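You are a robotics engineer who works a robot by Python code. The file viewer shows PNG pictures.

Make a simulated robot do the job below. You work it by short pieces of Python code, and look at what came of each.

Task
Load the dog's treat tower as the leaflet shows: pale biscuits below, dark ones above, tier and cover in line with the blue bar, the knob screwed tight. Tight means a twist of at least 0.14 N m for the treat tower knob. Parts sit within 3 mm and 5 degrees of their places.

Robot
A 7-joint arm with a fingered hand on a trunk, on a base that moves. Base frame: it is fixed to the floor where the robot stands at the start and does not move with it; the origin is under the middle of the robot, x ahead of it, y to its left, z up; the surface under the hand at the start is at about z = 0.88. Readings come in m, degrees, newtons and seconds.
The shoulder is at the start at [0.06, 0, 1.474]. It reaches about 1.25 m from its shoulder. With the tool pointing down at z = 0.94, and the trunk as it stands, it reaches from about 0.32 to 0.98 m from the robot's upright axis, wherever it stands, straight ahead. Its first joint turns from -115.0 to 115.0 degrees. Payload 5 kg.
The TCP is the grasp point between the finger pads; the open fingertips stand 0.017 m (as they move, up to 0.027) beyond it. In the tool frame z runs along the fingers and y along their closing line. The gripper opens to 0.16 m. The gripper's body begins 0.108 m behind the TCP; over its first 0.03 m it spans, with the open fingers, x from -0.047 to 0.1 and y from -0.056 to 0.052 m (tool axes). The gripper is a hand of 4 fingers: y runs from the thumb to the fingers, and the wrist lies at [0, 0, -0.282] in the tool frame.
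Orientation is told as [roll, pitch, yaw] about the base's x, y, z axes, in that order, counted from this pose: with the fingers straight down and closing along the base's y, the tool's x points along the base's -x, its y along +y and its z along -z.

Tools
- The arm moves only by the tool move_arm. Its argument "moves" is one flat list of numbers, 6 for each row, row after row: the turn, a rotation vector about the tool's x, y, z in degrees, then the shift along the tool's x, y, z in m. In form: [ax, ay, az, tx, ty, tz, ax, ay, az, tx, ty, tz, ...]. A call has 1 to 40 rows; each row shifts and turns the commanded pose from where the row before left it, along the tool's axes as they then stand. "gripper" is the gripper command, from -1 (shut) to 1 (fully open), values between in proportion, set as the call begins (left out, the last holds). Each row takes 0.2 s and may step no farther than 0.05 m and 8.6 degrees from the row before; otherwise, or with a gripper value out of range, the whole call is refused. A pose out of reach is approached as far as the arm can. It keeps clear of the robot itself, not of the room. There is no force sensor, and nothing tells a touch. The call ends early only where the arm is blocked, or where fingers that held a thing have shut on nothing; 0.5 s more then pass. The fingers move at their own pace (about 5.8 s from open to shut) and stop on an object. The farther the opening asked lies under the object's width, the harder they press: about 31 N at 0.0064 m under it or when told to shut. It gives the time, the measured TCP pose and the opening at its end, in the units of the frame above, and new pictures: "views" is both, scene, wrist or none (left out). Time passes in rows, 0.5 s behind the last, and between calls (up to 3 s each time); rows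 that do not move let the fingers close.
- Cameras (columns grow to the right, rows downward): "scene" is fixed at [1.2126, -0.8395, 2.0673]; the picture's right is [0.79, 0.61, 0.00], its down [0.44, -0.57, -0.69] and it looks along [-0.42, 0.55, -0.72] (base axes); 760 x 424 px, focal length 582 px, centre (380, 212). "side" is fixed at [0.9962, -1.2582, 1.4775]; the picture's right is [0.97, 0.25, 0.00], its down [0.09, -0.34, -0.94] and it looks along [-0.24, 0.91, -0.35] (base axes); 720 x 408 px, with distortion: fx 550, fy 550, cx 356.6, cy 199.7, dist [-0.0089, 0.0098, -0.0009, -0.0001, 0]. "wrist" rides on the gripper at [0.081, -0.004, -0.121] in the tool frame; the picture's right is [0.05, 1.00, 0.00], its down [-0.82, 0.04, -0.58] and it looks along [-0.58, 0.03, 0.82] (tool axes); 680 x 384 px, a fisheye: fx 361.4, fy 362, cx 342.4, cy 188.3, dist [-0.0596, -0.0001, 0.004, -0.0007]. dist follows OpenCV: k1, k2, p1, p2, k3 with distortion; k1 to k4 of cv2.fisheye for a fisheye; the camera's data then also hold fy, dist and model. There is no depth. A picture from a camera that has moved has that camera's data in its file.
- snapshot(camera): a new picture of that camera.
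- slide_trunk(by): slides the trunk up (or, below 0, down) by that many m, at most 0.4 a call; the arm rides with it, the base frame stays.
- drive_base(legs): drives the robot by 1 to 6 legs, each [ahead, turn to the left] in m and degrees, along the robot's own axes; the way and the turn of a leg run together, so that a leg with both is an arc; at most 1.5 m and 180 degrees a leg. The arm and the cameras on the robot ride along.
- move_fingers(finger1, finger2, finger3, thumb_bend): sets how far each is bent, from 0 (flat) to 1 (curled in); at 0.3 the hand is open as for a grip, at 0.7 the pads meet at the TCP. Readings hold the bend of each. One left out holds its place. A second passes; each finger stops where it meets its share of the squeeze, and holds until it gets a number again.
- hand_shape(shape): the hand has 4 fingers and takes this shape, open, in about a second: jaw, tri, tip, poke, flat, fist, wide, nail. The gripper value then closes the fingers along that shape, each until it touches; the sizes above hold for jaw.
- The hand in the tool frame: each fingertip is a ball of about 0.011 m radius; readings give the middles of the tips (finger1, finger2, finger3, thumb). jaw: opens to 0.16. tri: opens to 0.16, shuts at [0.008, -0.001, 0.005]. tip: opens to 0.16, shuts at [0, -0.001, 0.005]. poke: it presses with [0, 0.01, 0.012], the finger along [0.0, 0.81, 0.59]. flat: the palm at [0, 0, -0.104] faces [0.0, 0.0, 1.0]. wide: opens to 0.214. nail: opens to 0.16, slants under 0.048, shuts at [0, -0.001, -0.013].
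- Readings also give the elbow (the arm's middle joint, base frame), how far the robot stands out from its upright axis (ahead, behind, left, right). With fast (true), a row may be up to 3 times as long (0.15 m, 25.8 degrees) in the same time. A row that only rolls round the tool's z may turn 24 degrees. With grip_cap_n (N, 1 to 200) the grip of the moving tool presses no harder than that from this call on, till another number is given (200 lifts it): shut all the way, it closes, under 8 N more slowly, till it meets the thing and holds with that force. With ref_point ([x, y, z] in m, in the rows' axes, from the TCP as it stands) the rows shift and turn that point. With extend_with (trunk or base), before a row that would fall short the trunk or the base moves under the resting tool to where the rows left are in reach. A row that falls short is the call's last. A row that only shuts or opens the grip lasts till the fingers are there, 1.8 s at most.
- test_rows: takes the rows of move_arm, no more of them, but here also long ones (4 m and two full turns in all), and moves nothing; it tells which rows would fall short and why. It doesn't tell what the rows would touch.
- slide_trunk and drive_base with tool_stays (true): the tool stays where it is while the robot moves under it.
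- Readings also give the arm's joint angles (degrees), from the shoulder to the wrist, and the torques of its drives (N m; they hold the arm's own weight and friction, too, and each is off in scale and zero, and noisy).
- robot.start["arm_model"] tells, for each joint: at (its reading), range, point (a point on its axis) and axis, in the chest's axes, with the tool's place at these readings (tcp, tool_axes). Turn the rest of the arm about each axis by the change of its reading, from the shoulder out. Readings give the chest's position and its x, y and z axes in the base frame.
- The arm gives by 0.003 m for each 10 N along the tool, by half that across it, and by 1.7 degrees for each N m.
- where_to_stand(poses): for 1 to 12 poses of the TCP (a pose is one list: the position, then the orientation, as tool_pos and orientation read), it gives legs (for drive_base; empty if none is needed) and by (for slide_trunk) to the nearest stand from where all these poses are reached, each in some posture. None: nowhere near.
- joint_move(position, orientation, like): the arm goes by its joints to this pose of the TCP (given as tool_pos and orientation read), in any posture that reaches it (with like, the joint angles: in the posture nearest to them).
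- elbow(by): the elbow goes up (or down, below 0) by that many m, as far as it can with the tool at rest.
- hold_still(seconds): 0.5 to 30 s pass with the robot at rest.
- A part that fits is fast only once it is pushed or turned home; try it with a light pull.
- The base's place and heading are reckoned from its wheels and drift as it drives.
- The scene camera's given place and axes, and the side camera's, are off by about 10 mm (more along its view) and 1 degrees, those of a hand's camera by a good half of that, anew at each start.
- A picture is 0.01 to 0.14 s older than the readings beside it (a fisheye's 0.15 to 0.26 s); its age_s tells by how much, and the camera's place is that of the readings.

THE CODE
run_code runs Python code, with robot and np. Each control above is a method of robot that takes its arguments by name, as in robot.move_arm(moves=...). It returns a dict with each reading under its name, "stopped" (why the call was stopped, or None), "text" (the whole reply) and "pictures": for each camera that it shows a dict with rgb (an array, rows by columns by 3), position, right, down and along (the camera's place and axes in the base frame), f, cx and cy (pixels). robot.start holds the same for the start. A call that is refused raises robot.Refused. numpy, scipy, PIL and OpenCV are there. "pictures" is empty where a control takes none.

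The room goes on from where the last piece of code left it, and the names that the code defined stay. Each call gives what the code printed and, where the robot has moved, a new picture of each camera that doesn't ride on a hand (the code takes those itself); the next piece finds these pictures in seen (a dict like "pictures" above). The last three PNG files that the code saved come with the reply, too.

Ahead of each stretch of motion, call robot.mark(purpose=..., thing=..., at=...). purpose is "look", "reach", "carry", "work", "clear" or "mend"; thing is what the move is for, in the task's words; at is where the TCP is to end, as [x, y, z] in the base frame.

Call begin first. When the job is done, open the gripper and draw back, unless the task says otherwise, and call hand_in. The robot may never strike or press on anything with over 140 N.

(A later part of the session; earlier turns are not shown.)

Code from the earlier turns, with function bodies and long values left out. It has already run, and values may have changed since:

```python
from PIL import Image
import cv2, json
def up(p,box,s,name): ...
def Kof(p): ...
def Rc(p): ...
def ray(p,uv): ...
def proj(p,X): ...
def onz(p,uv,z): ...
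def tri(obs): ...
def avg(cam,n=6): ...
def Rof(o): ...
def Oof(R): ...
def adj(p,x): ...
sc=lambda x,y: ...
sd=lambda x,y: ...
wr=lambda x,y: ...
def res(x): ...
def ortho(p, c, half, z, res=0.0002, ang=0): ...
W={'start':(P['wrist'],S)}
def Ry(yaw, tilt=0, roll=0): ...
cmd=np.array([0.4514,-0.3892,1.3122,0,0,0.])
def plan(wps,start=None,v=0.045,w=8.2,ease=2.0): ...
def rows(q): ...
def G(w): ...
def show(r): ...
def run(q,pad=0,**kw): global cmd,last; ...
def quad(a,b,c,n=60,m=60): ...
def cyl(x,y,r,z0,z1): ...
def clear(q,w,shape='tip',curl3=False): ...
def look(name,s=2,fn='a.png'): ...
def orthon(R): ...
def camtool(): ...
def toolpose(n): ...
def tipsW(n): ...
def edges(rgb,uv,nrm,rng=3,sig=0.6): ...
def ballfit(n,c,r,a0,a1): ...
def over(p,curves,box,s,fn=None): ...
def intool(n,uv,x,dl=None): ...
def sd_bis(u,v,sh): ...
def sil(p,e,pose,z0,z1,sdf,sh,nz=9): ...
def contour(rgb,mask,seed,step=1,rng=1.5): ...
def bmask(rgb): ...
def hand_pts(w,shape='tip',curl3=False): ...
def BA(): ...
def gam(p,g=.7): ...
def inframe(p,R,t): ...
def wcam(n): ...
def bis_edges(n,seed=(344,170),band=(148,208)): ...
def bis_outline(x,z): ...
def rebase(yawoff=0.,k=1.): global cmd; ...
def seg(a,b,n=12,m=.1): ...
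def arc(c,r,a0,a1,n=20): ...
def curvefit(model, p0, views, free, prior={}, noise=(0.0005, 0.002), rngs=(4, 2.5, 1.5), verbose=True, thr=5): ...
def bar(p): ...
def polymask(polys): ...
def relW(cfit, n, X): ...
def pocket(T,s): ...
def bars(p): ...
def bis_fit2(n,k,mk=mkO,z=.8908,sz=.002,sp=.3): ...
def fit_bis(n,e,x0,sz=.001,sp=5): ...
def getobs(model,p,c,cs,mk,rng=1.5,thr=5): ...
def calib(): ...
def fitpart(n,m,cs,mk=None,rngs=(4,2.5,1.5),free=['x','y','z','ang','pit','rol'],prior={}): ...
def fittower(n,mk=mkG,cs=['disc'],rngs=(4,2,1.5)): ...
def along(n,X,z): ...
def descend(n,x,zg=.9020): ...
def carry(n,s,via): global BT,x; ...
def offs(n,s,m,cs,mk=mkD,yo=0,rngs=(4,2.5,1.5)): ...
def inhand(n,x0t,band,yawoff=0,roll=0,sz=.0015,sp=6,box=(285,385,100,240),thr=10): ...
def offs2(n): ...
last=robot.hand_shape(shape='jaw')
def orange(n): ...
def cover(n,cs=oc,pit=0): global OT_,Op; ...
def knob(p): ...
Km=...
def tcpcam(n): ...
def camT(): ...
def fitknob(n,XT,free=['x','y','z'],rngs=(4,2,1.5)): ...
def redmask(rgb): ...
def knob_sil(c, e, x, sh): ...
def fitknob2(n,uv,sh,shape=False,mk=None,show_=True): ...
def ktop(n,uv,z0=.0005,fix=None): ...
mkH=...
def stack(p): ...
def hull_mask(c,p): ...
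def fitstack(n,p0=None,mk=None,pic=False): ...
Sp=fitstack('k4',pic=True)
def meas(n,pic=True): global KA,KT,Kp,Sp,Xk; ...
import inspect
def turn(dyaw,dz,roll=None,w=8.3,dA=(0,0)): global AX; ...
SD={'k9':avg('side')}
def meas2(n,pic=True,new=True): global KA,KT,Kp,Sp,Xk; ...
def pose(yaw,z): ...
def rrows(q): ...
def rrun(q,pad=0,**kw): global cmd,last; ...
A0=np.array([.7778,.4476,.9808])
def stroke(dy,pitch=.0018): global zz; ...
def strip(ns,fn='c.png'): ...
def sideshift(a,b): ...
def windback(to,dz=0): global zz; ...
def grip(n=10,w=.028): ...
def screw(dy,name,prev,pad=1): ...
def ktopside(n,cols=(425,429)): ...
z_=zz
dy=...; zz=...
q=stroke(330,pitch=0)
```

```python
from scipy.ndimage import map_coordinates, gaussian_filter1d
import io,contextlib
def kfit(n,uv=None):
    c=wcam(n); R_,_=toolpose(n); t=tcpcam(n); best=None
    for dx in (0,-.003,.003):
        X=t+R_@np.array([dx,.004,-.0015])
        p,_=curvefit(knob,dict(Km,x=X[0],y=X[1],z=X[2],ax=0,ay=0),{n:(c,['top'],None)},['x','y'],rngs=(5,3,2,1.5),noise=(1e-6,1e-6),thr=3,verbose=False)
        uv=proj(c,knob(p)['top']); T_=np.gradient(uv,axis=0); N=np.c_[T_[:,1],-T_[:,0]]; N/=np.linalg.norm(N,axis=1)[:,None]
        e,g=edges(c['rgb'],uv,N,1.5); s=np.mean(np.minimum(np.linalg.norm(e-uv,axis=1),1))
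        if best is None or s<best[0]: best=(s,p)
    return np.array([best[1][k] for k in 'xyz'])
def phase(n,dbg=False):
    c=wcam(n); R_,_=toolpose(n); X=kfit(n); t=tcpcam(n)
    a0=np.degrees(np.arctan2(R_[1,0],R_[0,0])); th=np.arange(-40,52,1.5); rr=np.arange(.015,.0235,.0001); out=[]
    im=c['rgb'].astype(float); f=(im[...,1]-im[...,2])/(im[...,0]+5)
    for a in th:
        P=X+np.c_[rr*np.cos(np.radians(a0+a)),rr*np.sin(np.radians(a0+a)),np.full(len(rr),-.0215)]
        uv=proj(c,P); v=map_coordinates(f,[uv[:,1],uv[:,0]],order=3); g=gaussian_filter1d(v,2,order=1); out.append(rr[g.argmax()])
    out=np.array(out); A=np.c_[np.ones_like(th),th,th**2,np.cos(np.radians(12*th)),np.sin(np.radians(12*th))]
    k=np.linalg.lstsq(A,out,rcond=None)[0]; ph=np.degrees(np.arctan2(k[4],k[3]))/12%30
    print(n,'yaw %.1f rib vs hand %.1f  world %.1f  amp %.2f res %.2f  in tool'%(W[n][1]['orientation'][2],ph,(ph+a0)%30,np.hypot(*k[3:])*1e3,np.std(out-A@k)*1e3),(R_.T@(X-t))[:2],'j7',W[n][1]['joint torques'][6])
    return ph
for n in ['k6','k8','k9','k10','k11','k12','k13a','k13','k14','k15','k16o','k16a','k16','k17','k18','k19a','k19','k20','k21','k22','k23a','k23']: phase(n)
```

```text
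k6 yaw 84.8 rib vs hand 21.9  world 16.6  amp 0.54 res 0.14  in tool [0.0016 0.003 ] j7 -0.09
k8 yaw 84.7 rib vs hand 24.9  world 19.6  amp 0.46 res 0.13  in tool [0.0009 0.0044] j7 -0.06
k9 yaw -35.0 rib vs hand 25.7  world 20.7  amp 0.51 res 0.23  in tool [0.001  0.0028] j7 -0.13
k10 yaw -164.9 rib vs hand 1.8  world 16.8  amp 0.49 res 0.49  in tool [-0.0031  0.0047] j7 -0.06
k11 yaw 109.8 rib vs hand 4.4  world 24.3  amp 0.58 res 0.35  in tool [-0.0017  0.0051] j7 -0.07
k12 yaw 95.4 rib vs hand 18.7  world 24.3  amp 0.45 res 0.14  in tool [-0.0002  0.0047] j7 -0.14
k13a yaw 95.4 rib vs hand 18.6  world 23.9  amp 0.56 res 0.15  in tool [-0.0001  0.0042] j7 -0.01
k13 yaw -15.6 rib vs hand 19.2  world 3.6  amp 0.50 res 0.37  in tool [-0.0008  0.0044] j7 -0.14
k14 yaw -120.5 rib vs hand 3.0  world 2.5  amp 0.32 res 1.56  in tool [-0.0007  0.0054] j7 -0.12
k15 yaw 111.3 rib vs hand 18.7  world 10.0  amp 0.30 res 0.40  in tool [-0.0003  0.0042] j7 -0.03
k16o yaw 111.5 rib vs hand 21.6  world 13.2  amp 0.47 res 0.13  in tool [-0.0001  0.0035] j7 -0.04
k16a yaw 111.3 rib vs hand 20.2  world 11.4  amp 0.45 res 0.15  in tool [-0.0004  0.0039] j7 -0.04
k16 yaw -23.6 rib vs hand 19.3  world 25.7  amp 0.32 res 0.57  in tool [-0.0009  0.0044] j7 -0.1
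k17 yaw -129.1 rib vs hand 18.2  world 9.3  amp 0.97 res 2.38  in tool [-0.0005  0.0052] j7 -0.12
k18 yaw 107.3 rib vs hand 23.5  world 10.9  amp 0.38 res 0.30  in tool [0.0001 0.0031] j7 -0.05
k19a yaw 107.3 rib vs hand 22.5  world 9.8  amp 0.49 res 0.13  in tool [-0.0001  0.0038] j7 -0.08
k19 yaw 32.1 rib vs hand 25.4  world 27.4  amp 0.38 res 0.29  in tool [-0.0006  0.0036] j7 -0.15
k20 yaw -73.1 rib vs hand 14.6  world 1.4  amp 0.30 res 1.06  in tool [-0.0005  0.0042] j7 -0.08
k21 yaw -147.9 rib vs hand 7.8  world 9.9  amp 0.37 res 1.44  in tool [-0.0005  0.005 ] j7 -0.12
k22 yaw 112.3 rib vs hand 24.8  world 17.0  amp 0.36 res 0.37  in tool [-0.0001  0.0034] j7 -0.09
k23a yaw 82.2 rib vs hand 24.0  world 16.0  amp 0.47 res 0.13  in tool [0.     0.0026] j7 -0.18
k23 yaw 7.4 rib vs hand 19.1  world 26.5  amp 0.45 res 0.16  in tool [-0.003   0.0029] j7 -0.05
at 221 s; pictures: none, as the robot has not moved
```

```python
KTt=np.array([.0005,.005,0.]); A0[0]+=.0015
p=pose(cmd[3],zz)
def slow(dy,st=5):
    n=int(np.ceil(abs(dy)/st)); return np.array([cmd]+[pose(cmd[3]+dy*(i+1)/n,zz) for i in range(n)])
robot.mark(purpose='work',thing='treat tower knob',at=[float(x) for x in pose(cmd[3]-15,zz)[:3]])
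rrun(np.array([cmd,(cmd+p)/2,p]),pad=1,gripper=G(.02),grip_cap_n=22)
look('k24a'); phase('k24a')
rrun(slow(-15),pad=2)
meas2('k24'); sideshift('k9','k24'); phase('k24')
up(SD['k24'],(395,135,455,195),14,'b.png'); strip(['k24a','k24'])
```

```text
t 221.6 pos [0.7805, 0.4434, 0.9765] ori [0.0, -0.1, 7.5] err mm [0.1 0.7 0.1] deg [ 0.01 -0.1   0.  ] w 0.0275 stop None
  tips [[0.0305, 0.0144, 0.0028], [-0.0001, 0.0324, 0.0066], [-0.0298, 0.0147, 0.0033], [-0.0003, -0.0254, 0.0028]] bend [0.69, 0.59, 0.69, 0.63] 
  q [-21.8, 76.8, 19.7, 60.8, -26.8, 46.3, -51.8] tq [4.08, -43.45, 5.3, -8.34, -0.46, -1.57, 0.03] elbow [0.5155, 0.1976, 1.5465] chest [-0.0002, -0.0, 1.4737]
k24a yaw 7.5 rib vs hand 11.2  world 18.7  amp 0.07 res 1.11  in tool [-0.003   0.0053] j7 0.03
t 222.7 pos [0.7808, 0.4434, 0.9764] ori [0.2, -0.1, -7.2] err mm [1.7 0.8 0. ] deg [ 0.19 -0.12  0.3 ] w 0.0265 stop None
  tips [[0.0301, 0.0133, 0.0031], [-0.0001, 0.0324, 0.0066], [-0.0296, 0.0146, 0.0028], [-0.0006, -0.0244, 0.003]] bend [0.7, 0.59, 0.69, 0.63] 
  q [-23.1, 76.2, 16.9, 61.1, -23.0, 45.4, -38.9] tq [0.16, -41.94, 6.24, -8.08, 0.4, -0.59, 0.09] elbow [0.5102, 0.2044, 1.5524] chest [0.0004, -0.0001, 1.4737]
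{'x': (0.7817, 0.0002), 'y': (0.4482, 0.0001), 'z': (0.9162, 0.0002), 'ang': (86.9727, 0.1275), 'dx': (0.0003, 0.0002), 'dy': (-0.0007, 0.0002)} med 0.46 n 99
[[-0.  0. -0. -0. -0. -0.]
 [ 0. -0.  0.  0.  0.  0.]]
disc only [0.7816 0.4482 0.9157]
{'x': (0.7818, 0.0004), 'y': (0.448, 0.0001), 'z': (0.9783, 0.0005), 'ax': (0.7967, 0.6177), 'ay': (0.3881, 0.619)} med 0.16 n 66
[[ 0.  0.  0. -0. -0.  0.]]
k24 in tool [-0.0017  0.0057 -0.0012] lean [-0.6 -0.4] tips under top [4.7 8.  3.8 4. ]
 axis - knob top [-0.0001  0.0001]  bottom over cover free 2.8, on axis 2.9 mm
near end shift px (cover,tier,bar; 1 px ~ 2 deg) [np.float64(-0.2), np.float64(-0.0), np.float64(-0.0)]
k24 yaw -7.2 rib vs hand 20.6  world 13.3  amp 0.57 res 1.37  in tool [-0.0015  0.0057] j7 0.09
at 223 s; pictures: scene, side, a.png, b.png, c.png
```

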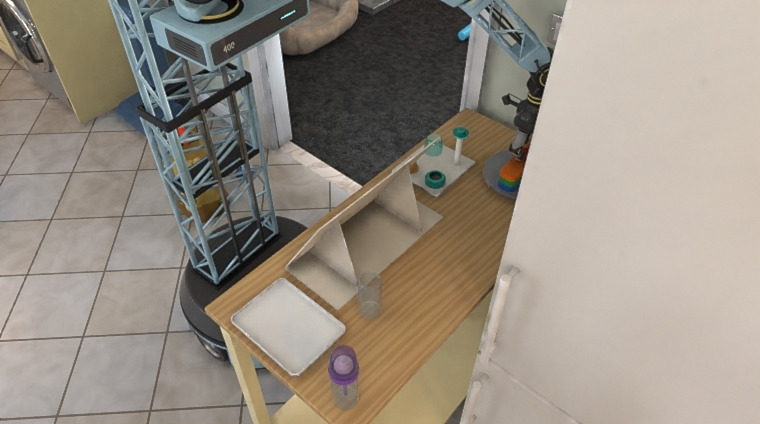

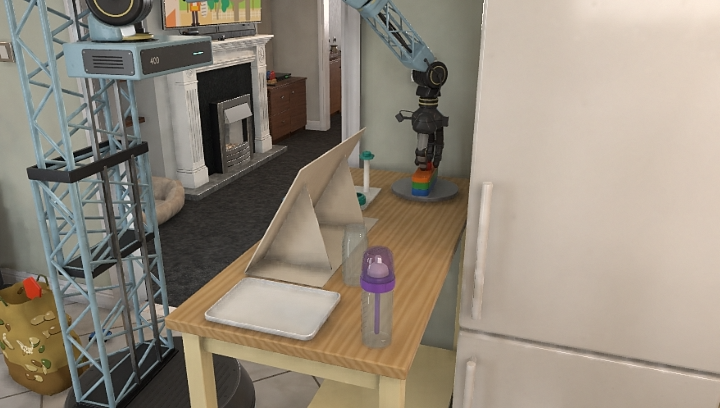

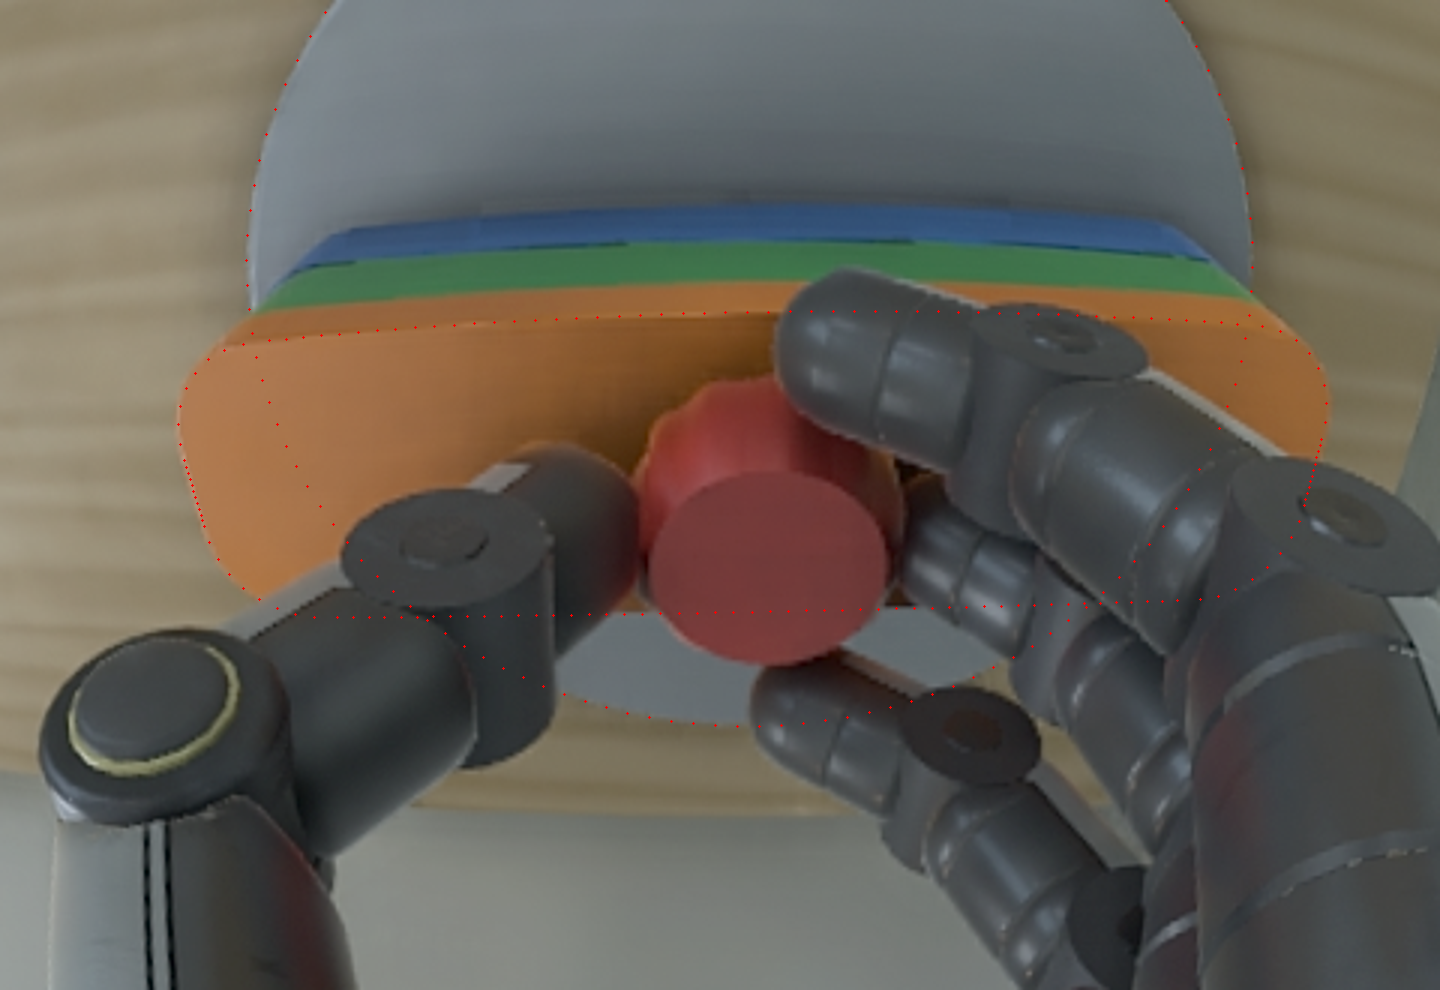

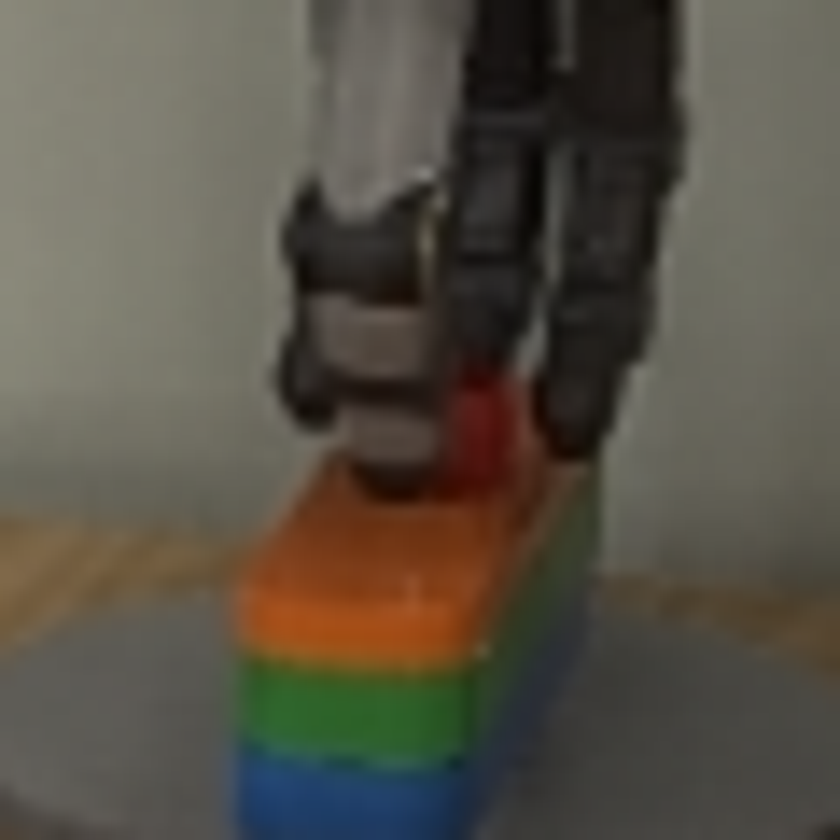

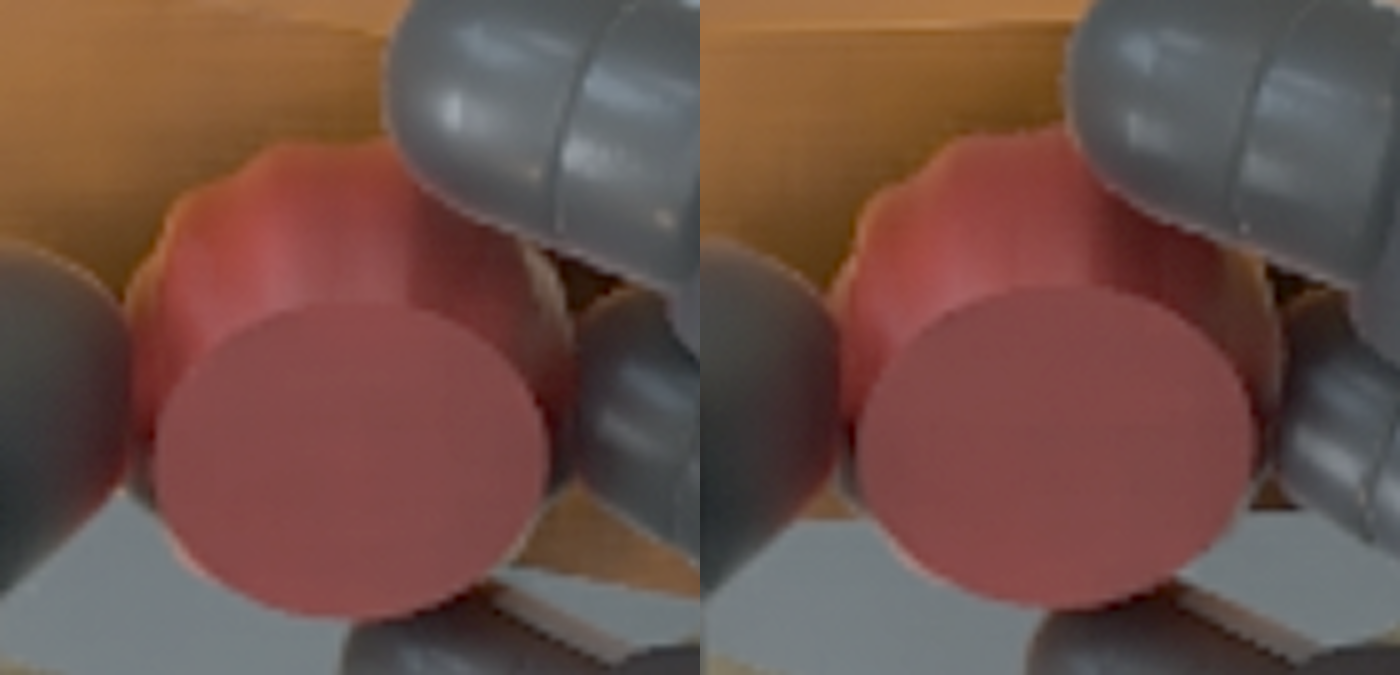

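```python
base=[W[n][1]['joint torques'][6] for n in ['k6','k8','k9','k10','k11','k12','k13a','k13','k14','k15','k16o','k16a','k16','k17','k18','k19o','k19a','k19','k20','k21','k22','k23o','k23a']]
print(np.mean(base),np.std(base))
def tq(n=4):
    global last
    v=[]
    for i in range(n):
        last=robot.hold_still(seconds=.5); v.append(last['joint torques'][6])
    print('j7',v,'twist %.3f'%(np.mean(v)-np.mean(base))); show(last)
tq(4)
src=inspect.getsource(phase).replace('np.arange(-40,52,1.5)','np.arange(-2,66,1.5)').replace('th,th**2,','th,').replace('k[4],k[3]','k[3],k[2]').replace('k[3:]','k[2:]').replace('def phase(','def phase2(')
exec(src)
look('k24b')
for n in ('k23a','k23','k24a','k24','k24b'): phase2(n)
```

```text
-0.09391304347826089 0.04565838467069591
j7 [0.17, 0.13, 0.06, 0.06] twist 0.199
t 224.8 pos [0.7807, 0.4434, 0.9764] ori [0.2, -0.1, -7.2] err mm [1.6 0.8 0. ] deg [ 0.19 -0.12  0.3 ] w 0.0265 stop None
  tips [[0.0301, 0.0133, 0.0031], [-0.0001, 0.0324, 0.0066], [-0.0296, 0.0146, 0.0028], [0.0004, -0.0246, 0.0036]] bend [0.7, 0.59, 0.69, 0.63] 
  q [-23.1, 76.3, 16.9, 61.0, -23.0, 45.4, -39.0] tq [0.33, -42.61, 5.06, -6.84, 0.6, -0.71, 0.06] elbow [0.5102, 0.2044, 1.5524] chest [0.0003, -0.0, 1.4737]
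k23a yaw 82.2 rib vs hand 24.4  world 16.4  amp 0.46 res 0.12  in tool [0.     0.0026] j7 -0.18
k23 yaw 7.4 rib vs hand 19.2  world 26.6  amp 0.39 res 0.37  in tool [-0.003   0.0029] j7 -0.05
k24a yaw 7.5 rib vs hand 20.2  world 27.7  amp 0.53 res 0.16  in tool [-0.003   0.0053] j7 0.03
k24 yaw -7.2 rib vs hand 24.1  world 16.8  amp 0.15 res 0.69  in tool [-0.0015  0.0057] j7 0.09
k24b yaw -7.2 rib vs hand 26.3  world 19.0  amp 0.35 res 0.25  in tool [-0.0014  0.0056] j7 0.06
at 225 s; pictures: scene, side, a.png
```

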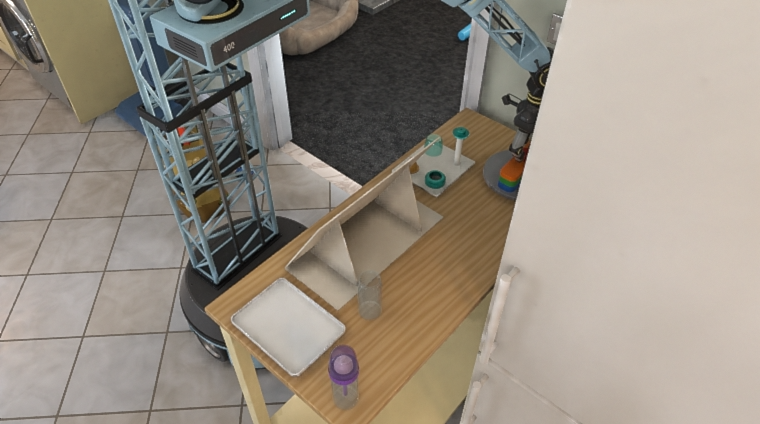

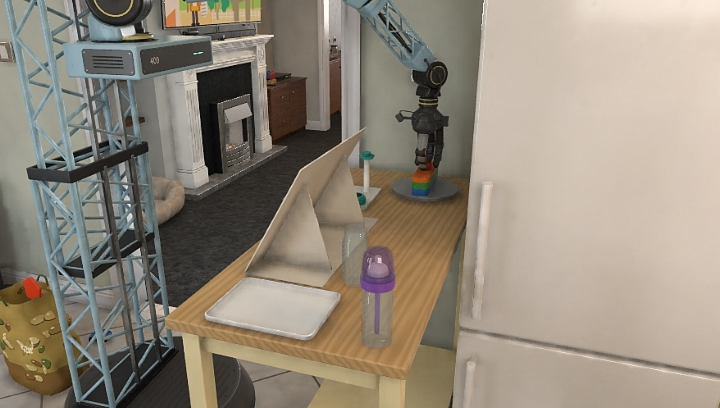

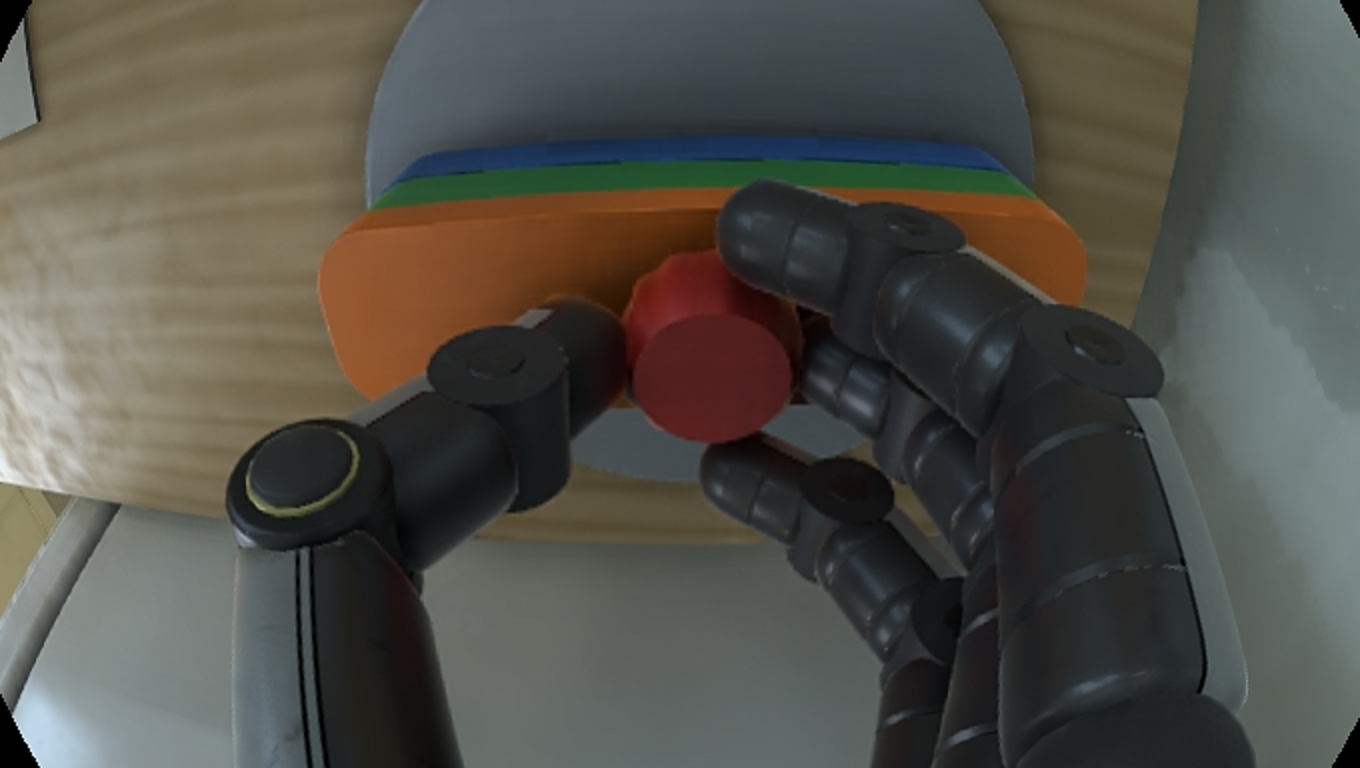

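```python
robot.mark(purpose='work',thing='treat tower knob',at=[float(x) for x in pose(cmd[3]-10,zz)[:3]])
rrun(slow(-10),pad=1)
tq(3)
meas2('k25'); sideshift('k9','k25'); phase2('k25')
up(SD['k25'],(395,135,455,195),14,'b.png'); strip(['k24b','k25'])
```

```text
t 225.6 pos [0.781, 0.4425, 0.9769] ori [0.0, 0.0, -16.8] err mm [ 2.7 -0.2  0.5] deg [0.  0.  0.7] w 0.0253 stop None
  tips [[0.0301, 0.0133, 0.0031], [0.0004, 0.0306, 0.0064], [-0.0297, 0.0134, 0.0029], [0.0004, -0.0246, 0.0036]] bend [0.7, 0.59, 0.7, 0.63] 
  q [-24.2, 76.2, 14.9, 60.6, -20.5, 45.5, -30.8] tq [0.61, -40.37, 4.56, -6.03, 0.98, -0.42, 0.32] elbow [0.5066, 0.2135, 1.5536] chest [0.0002, 0.0001, 1.4737]
j7 [0.37, 0.33, 0.3] twist 0.427
t 227.1 pos [0.7809, 0.4426, 0.9769] ori [-0.1, 0.1, -16.8] err mm [ 2.6 -0.1  0.5] deg [-0.07  0.13  0.7 ] w 0.0253 stop None
  tips [[0.0301, 0.0133, 0.0031], [0.0004, 0.0306, 0.0064], [-0.0297, 0.0134, 0.0029], [0.0004, -0.0246, 0.0036]] bend [0.7, 0.59, 0.7, 0.63] 
  q [-24.2, 76.2, 15.0, 60.6, -20.5, 45.5, -30.8] tq [-0.18, -40.3, 5.44, -5.43, 0.96, -0.17, 0.3] elbow [0.5066, 0.2135, 1.5536] chest [0.0003, -0.0, 1.4737]
{'x': (0.7812, 0.0002), 'y': (0.4481, 0.0001), 'z': (0.9165, 0.0001), 'ang': (87.2109, 0.0713), 'dx': (0.0001, 0.0002), 'dy': (-0.0001, 0.0002)} med 0.3 n 115
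[[-0.  0. -0. -0. -0. -0.]
 [ 0. -0.  0.  0.  0.  0.]]
disc only [0.781  0.448  0.9158]
{'x': (0.7812, 0.0004), 'y': (0.4482, 0.0001), 'z': (0.978, 0.0005), 'ax': (0.1063, 0.6191), 'ay': (0.4564, 0.6195)} med 0.16 n 66
[[-0. -0.  0.  0. -0.  0.]]
k25 in tool [-0.0005  0.0054 -0.001 ] lean [-0.5 -0. ] tips under top [4.4 7.4 3.7 4.6]
 axis - knob top [-0.     -0.0001]  bottom over cover free 2.1, on axis 2.1 mm
near end shift px (cover,tier,bar; 1 px ~ 2 deg) [np.float64(-0.2), np.float64(-0.0), np.float64(-0.0)]
k25 yaw -16.8 rib vs hand 10.0  world 23.3  amp 0.70 res 0.75  in tool [-0.0002  0.0054] j7 0.3
at 227 s; pictures: scene, side, a.png, b.png, c.png
```

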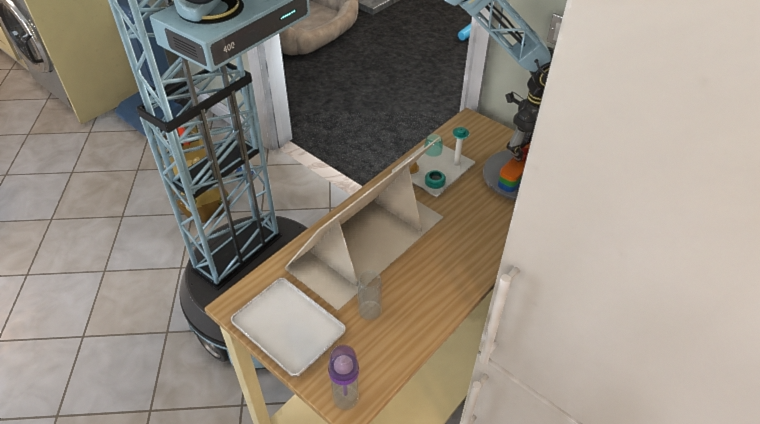

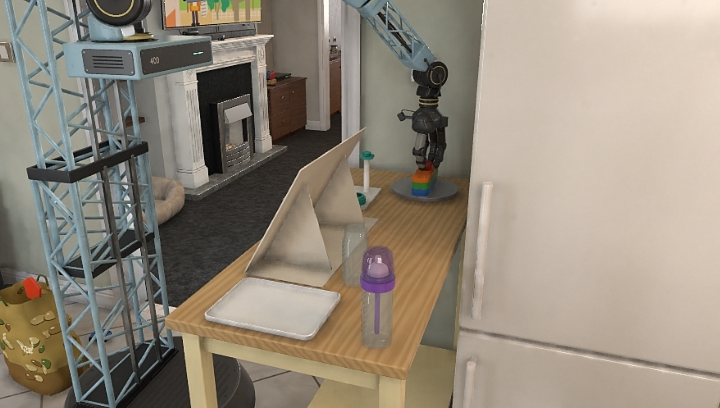

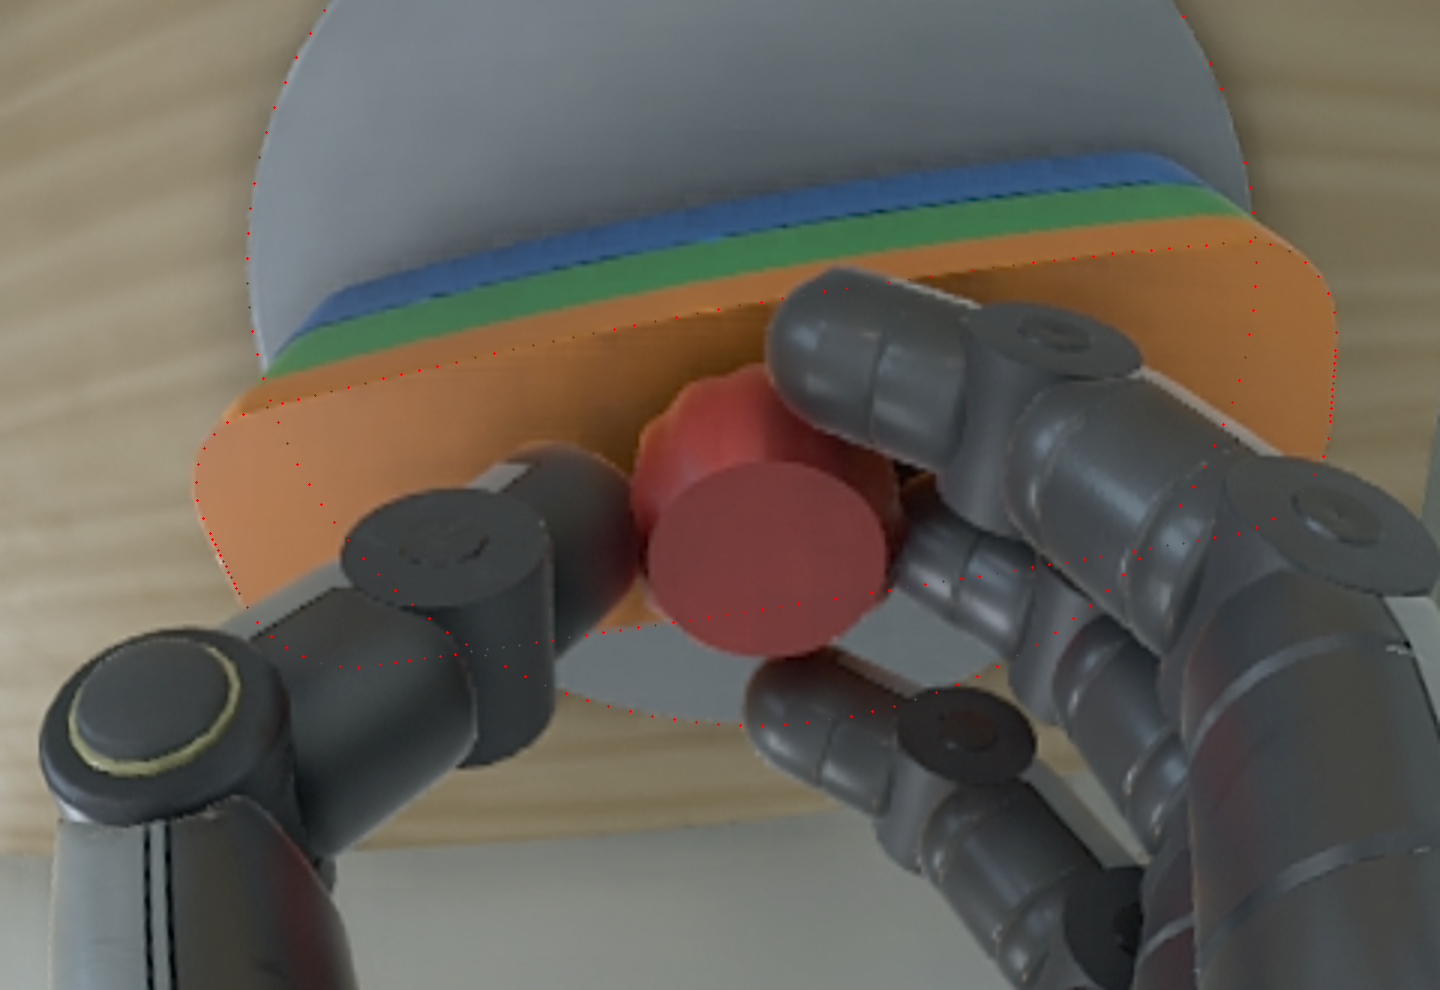

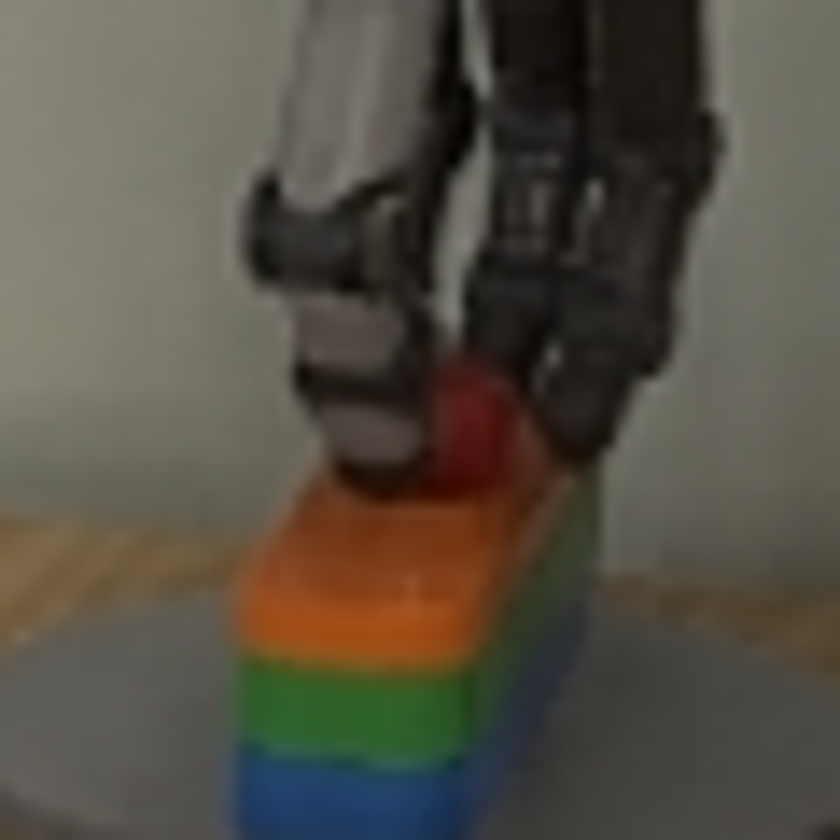

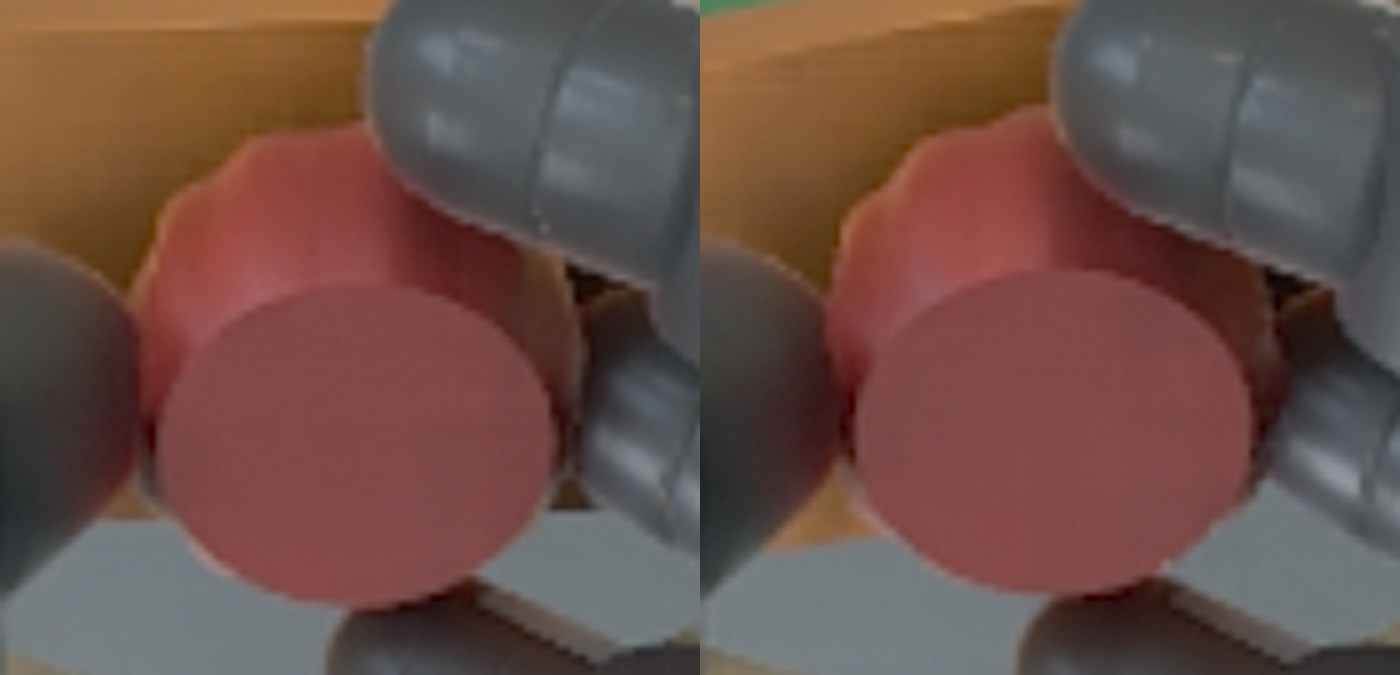

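```python
q=plan([[cmd[0],cmd[1]+.003,cmd[2]+.035,cmd[3],0,0],[.765,.425,1.14,cmd[3],0,0]],v=.03,ease=3)
print(len(q),clear(q,.10,'jaw'),clear(q[-2:],.16,'jaw'),robot.test_rows(moves=rows(q))['text'][:30])
robot.mark(purpose='clear',thing='treat tower knob',at=[float(x) for x in q[-1][:3]])
run(np.vstack([[cmd]*5,q]),pad=2,gripper=G(.10),grip_cap_n=200)
look('end'); SD['end']=avg('side'); sideshift('k9','end'); print(ktopside('end'))
up(SD['end'],(375,125,475,205),10,'b.png')
Sp=fitstack('end',dict(Sp,dx=0,dy=0),mk=np.zeros_like(mkH))
```

```text
10 {} {} every row is in reach
fingerti
t 232.2 pos [0.7654, 0.4265, 1.1405] ori [0.1, -0.1, -17.7] err mm [0.4 1.5 0.5] deg [ 0.07 -0.13 -0.2 ] w 0.1003 stop None
  tips [[0.03, 0.0601, 0.0064], [0.0002, 0.0611, 0.0063], [-0.0301, 0.0599, 0.0059], [-0.0005, -0.0624, 0.0036]] bend [0.45, 0.45, 0.45, 0.45] 
  q [-22.0, 60.0, 16.2, 72.6, -18.5, 49.8, -30.0] tq [2.23, -38.29, 2.72, -6.95, -0.09, -0.25, -0.1] elbow [0.476, 0.1801, 1.6903] chest [0.0002, 0.0003, 1.4737]
near end shift px (cover,tier,bar; 1 px ~ 2 deg) [np.float64(0.1), np.float64(0.05), np.float64(-0.0)]
[0.004 0.004 0.005 0.013 0.042 0.124 0.262 0.343 0.416 0.431]
{'x': (0.7784, 0.0002), 'y': (0.4487, 0.0002), 'z': (0.9185, 0.0003), 'ang': (87.2299, 0.1089), 'dx': (0.0001, 0.0002), 'dy': (-0.0007, 0.0003)} med 0.75 n 224
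[[-0.  0. -0. -0. -0.  0.]
 [ 0. -0.  0.  0.  0. -0.]]
disc only [0.7803 0.4485 0.9148]
at 232 s; pictures: scene, side, a.png, b.png
```

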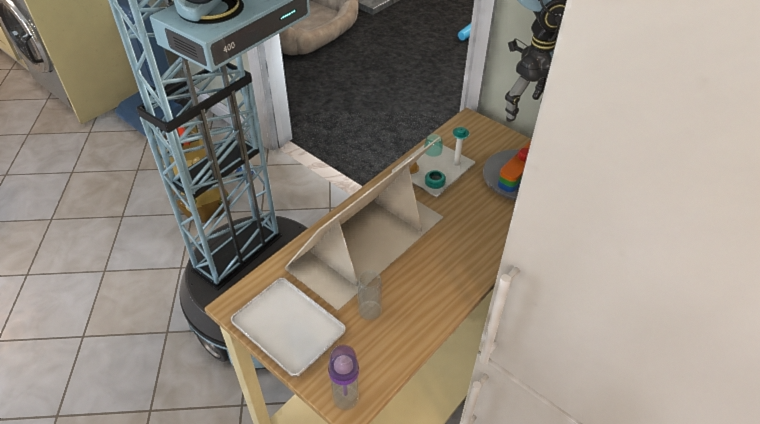

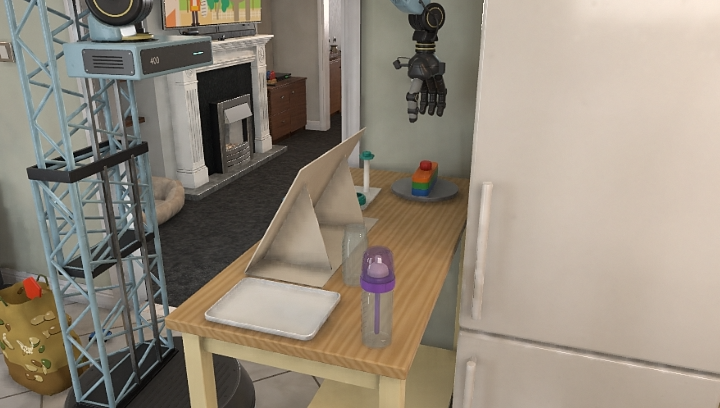

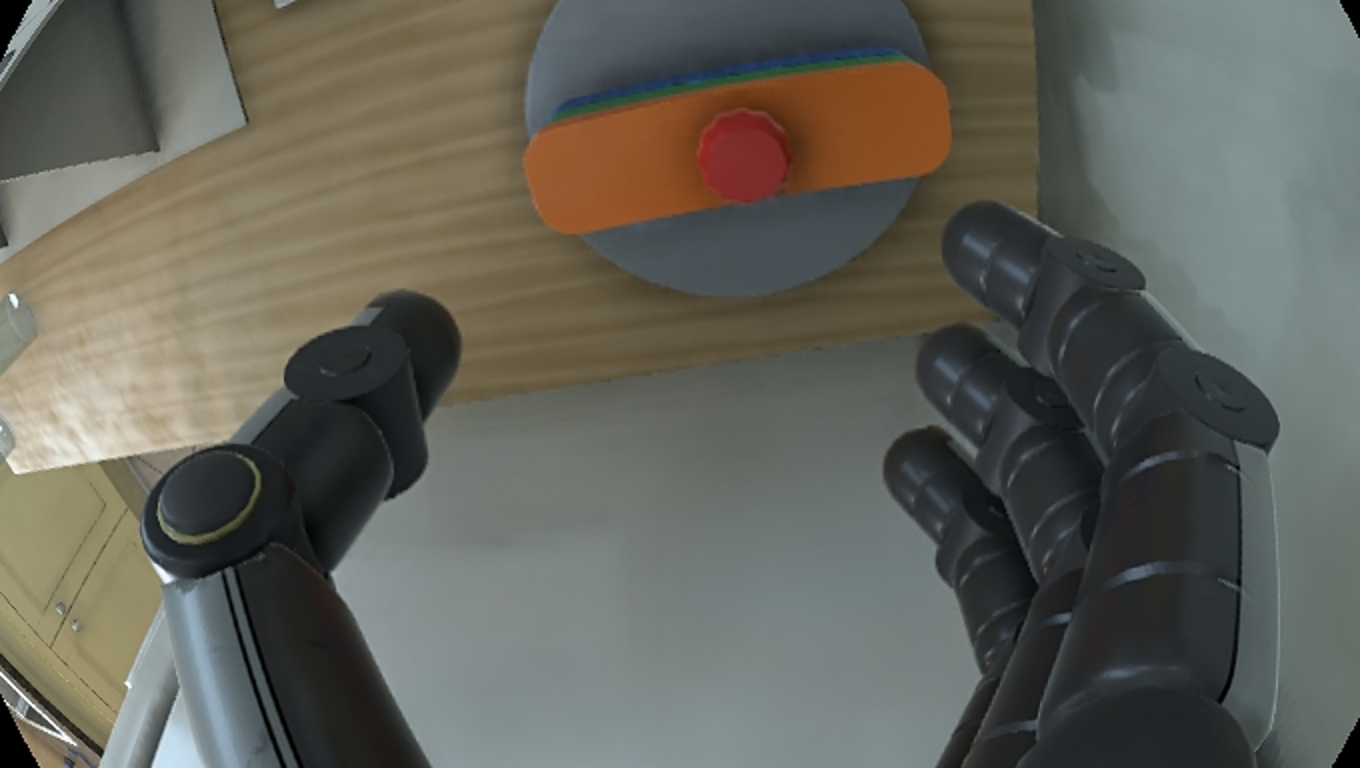

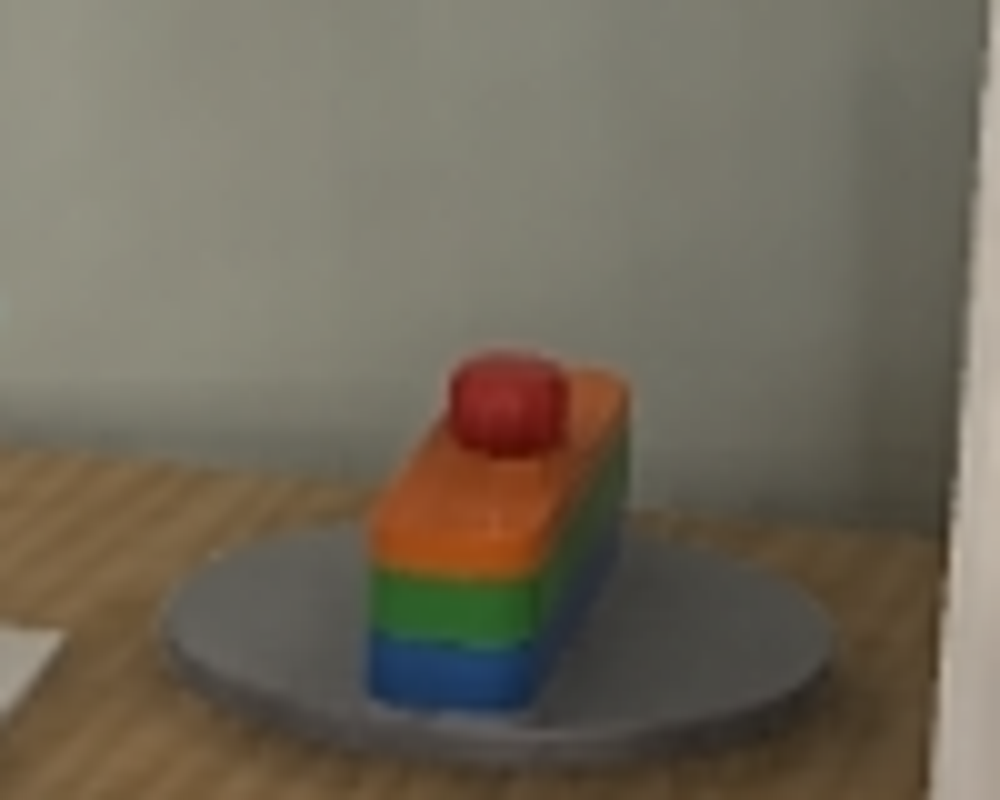

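```python
for n in ('k12','k16o','k19o','k22','k23o','end'):
    g=SD[n]['rgb'][155:165,425:429,1].astype(float).mean(1); hi=g[:2].mean(); lo=g[-3:].mean()
    print(n,g.round(0),'top edge row %.2f'%(155+np.interp(-(hi*.6+lo*.4),-g[:8],np.arange(8))))
Image.fromarray(np.hstack([cv2.resize(np.clip(SD[n]['rgb'][150:180,412:442],0,255).astype(np.uint8),None,fx=14,fy=14,interpolation=cv2.INTER_CUBIC) for n in('k12','k23o','end')])).save('a.png')
up(W['end'][0],(250,10,490,160),5,'b.png')
```

```text
k12 [116. 115. 114. 106.  62.  48.  45.  47.  47.  41.] top edge row 158.42
k16o [116. 116. 115. 115.  87.  52.  46.  42.  39.  36.] top edge row 159.05
k19o [117. 116. 114. 115. 104.  68.  52.  45.  42.  41.] top edge row 159.48
k22 [114. 112. 111. 110. 112.  81.  52.  46.  35.  34.] top edge row 159.92
k23o [117. 116. 114. 113. 113.  84.  56.  51.  40.  38.] top edge row 159.90
end [122. 120. 119. 116. 115.  88.  60.  52.  43.  42.] top edge row 159.89
at 232 s; pictures: a.png, b.png
```

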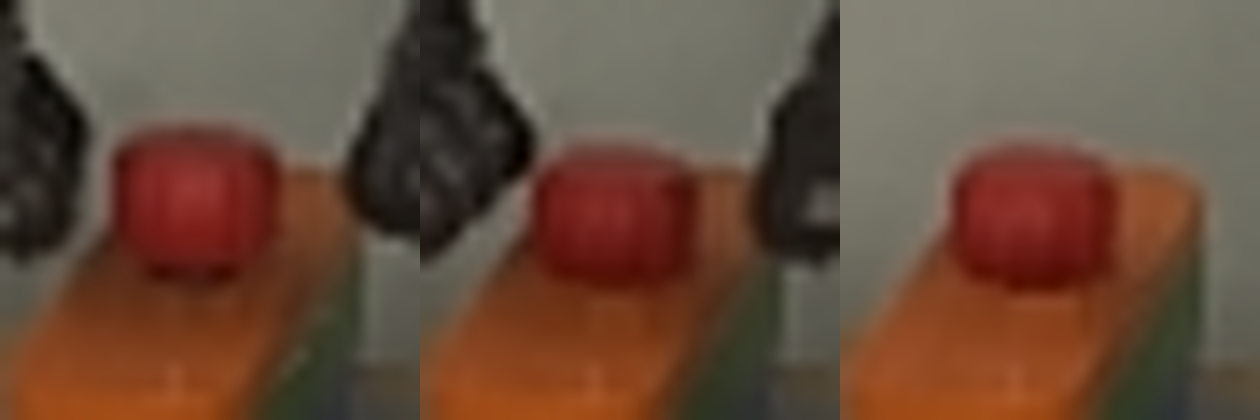

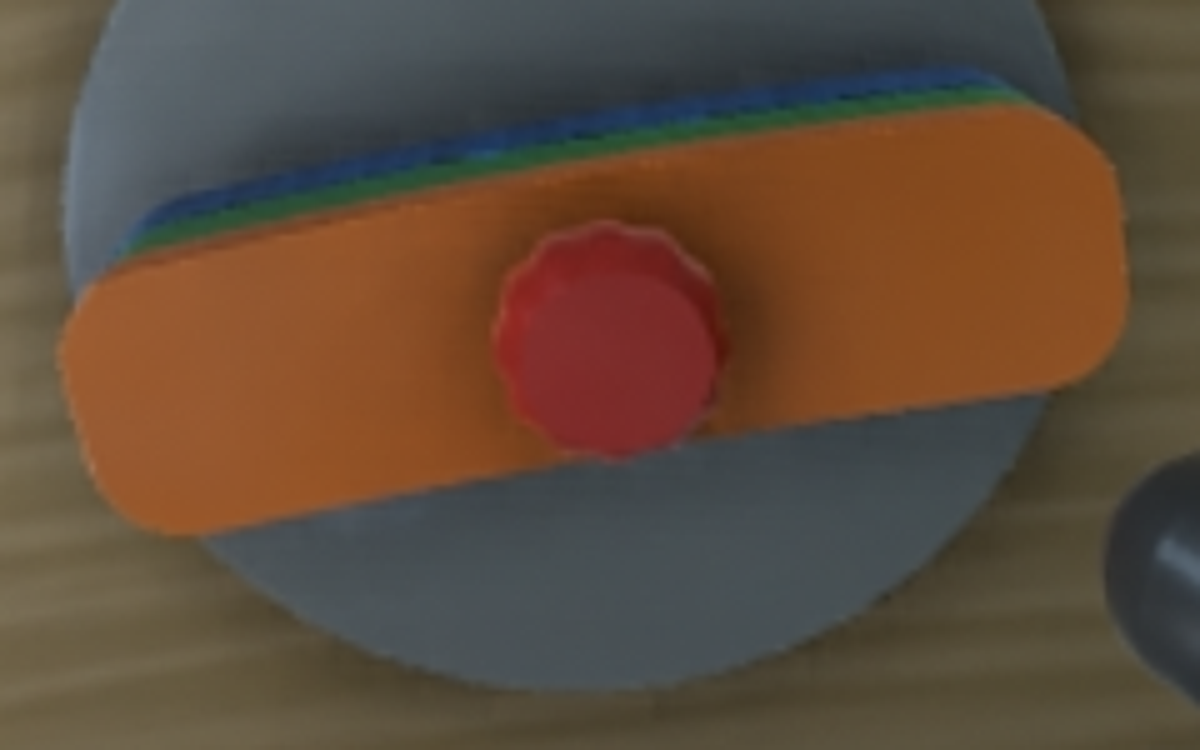

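Request:
hand_in()

```text
Handed in.
```

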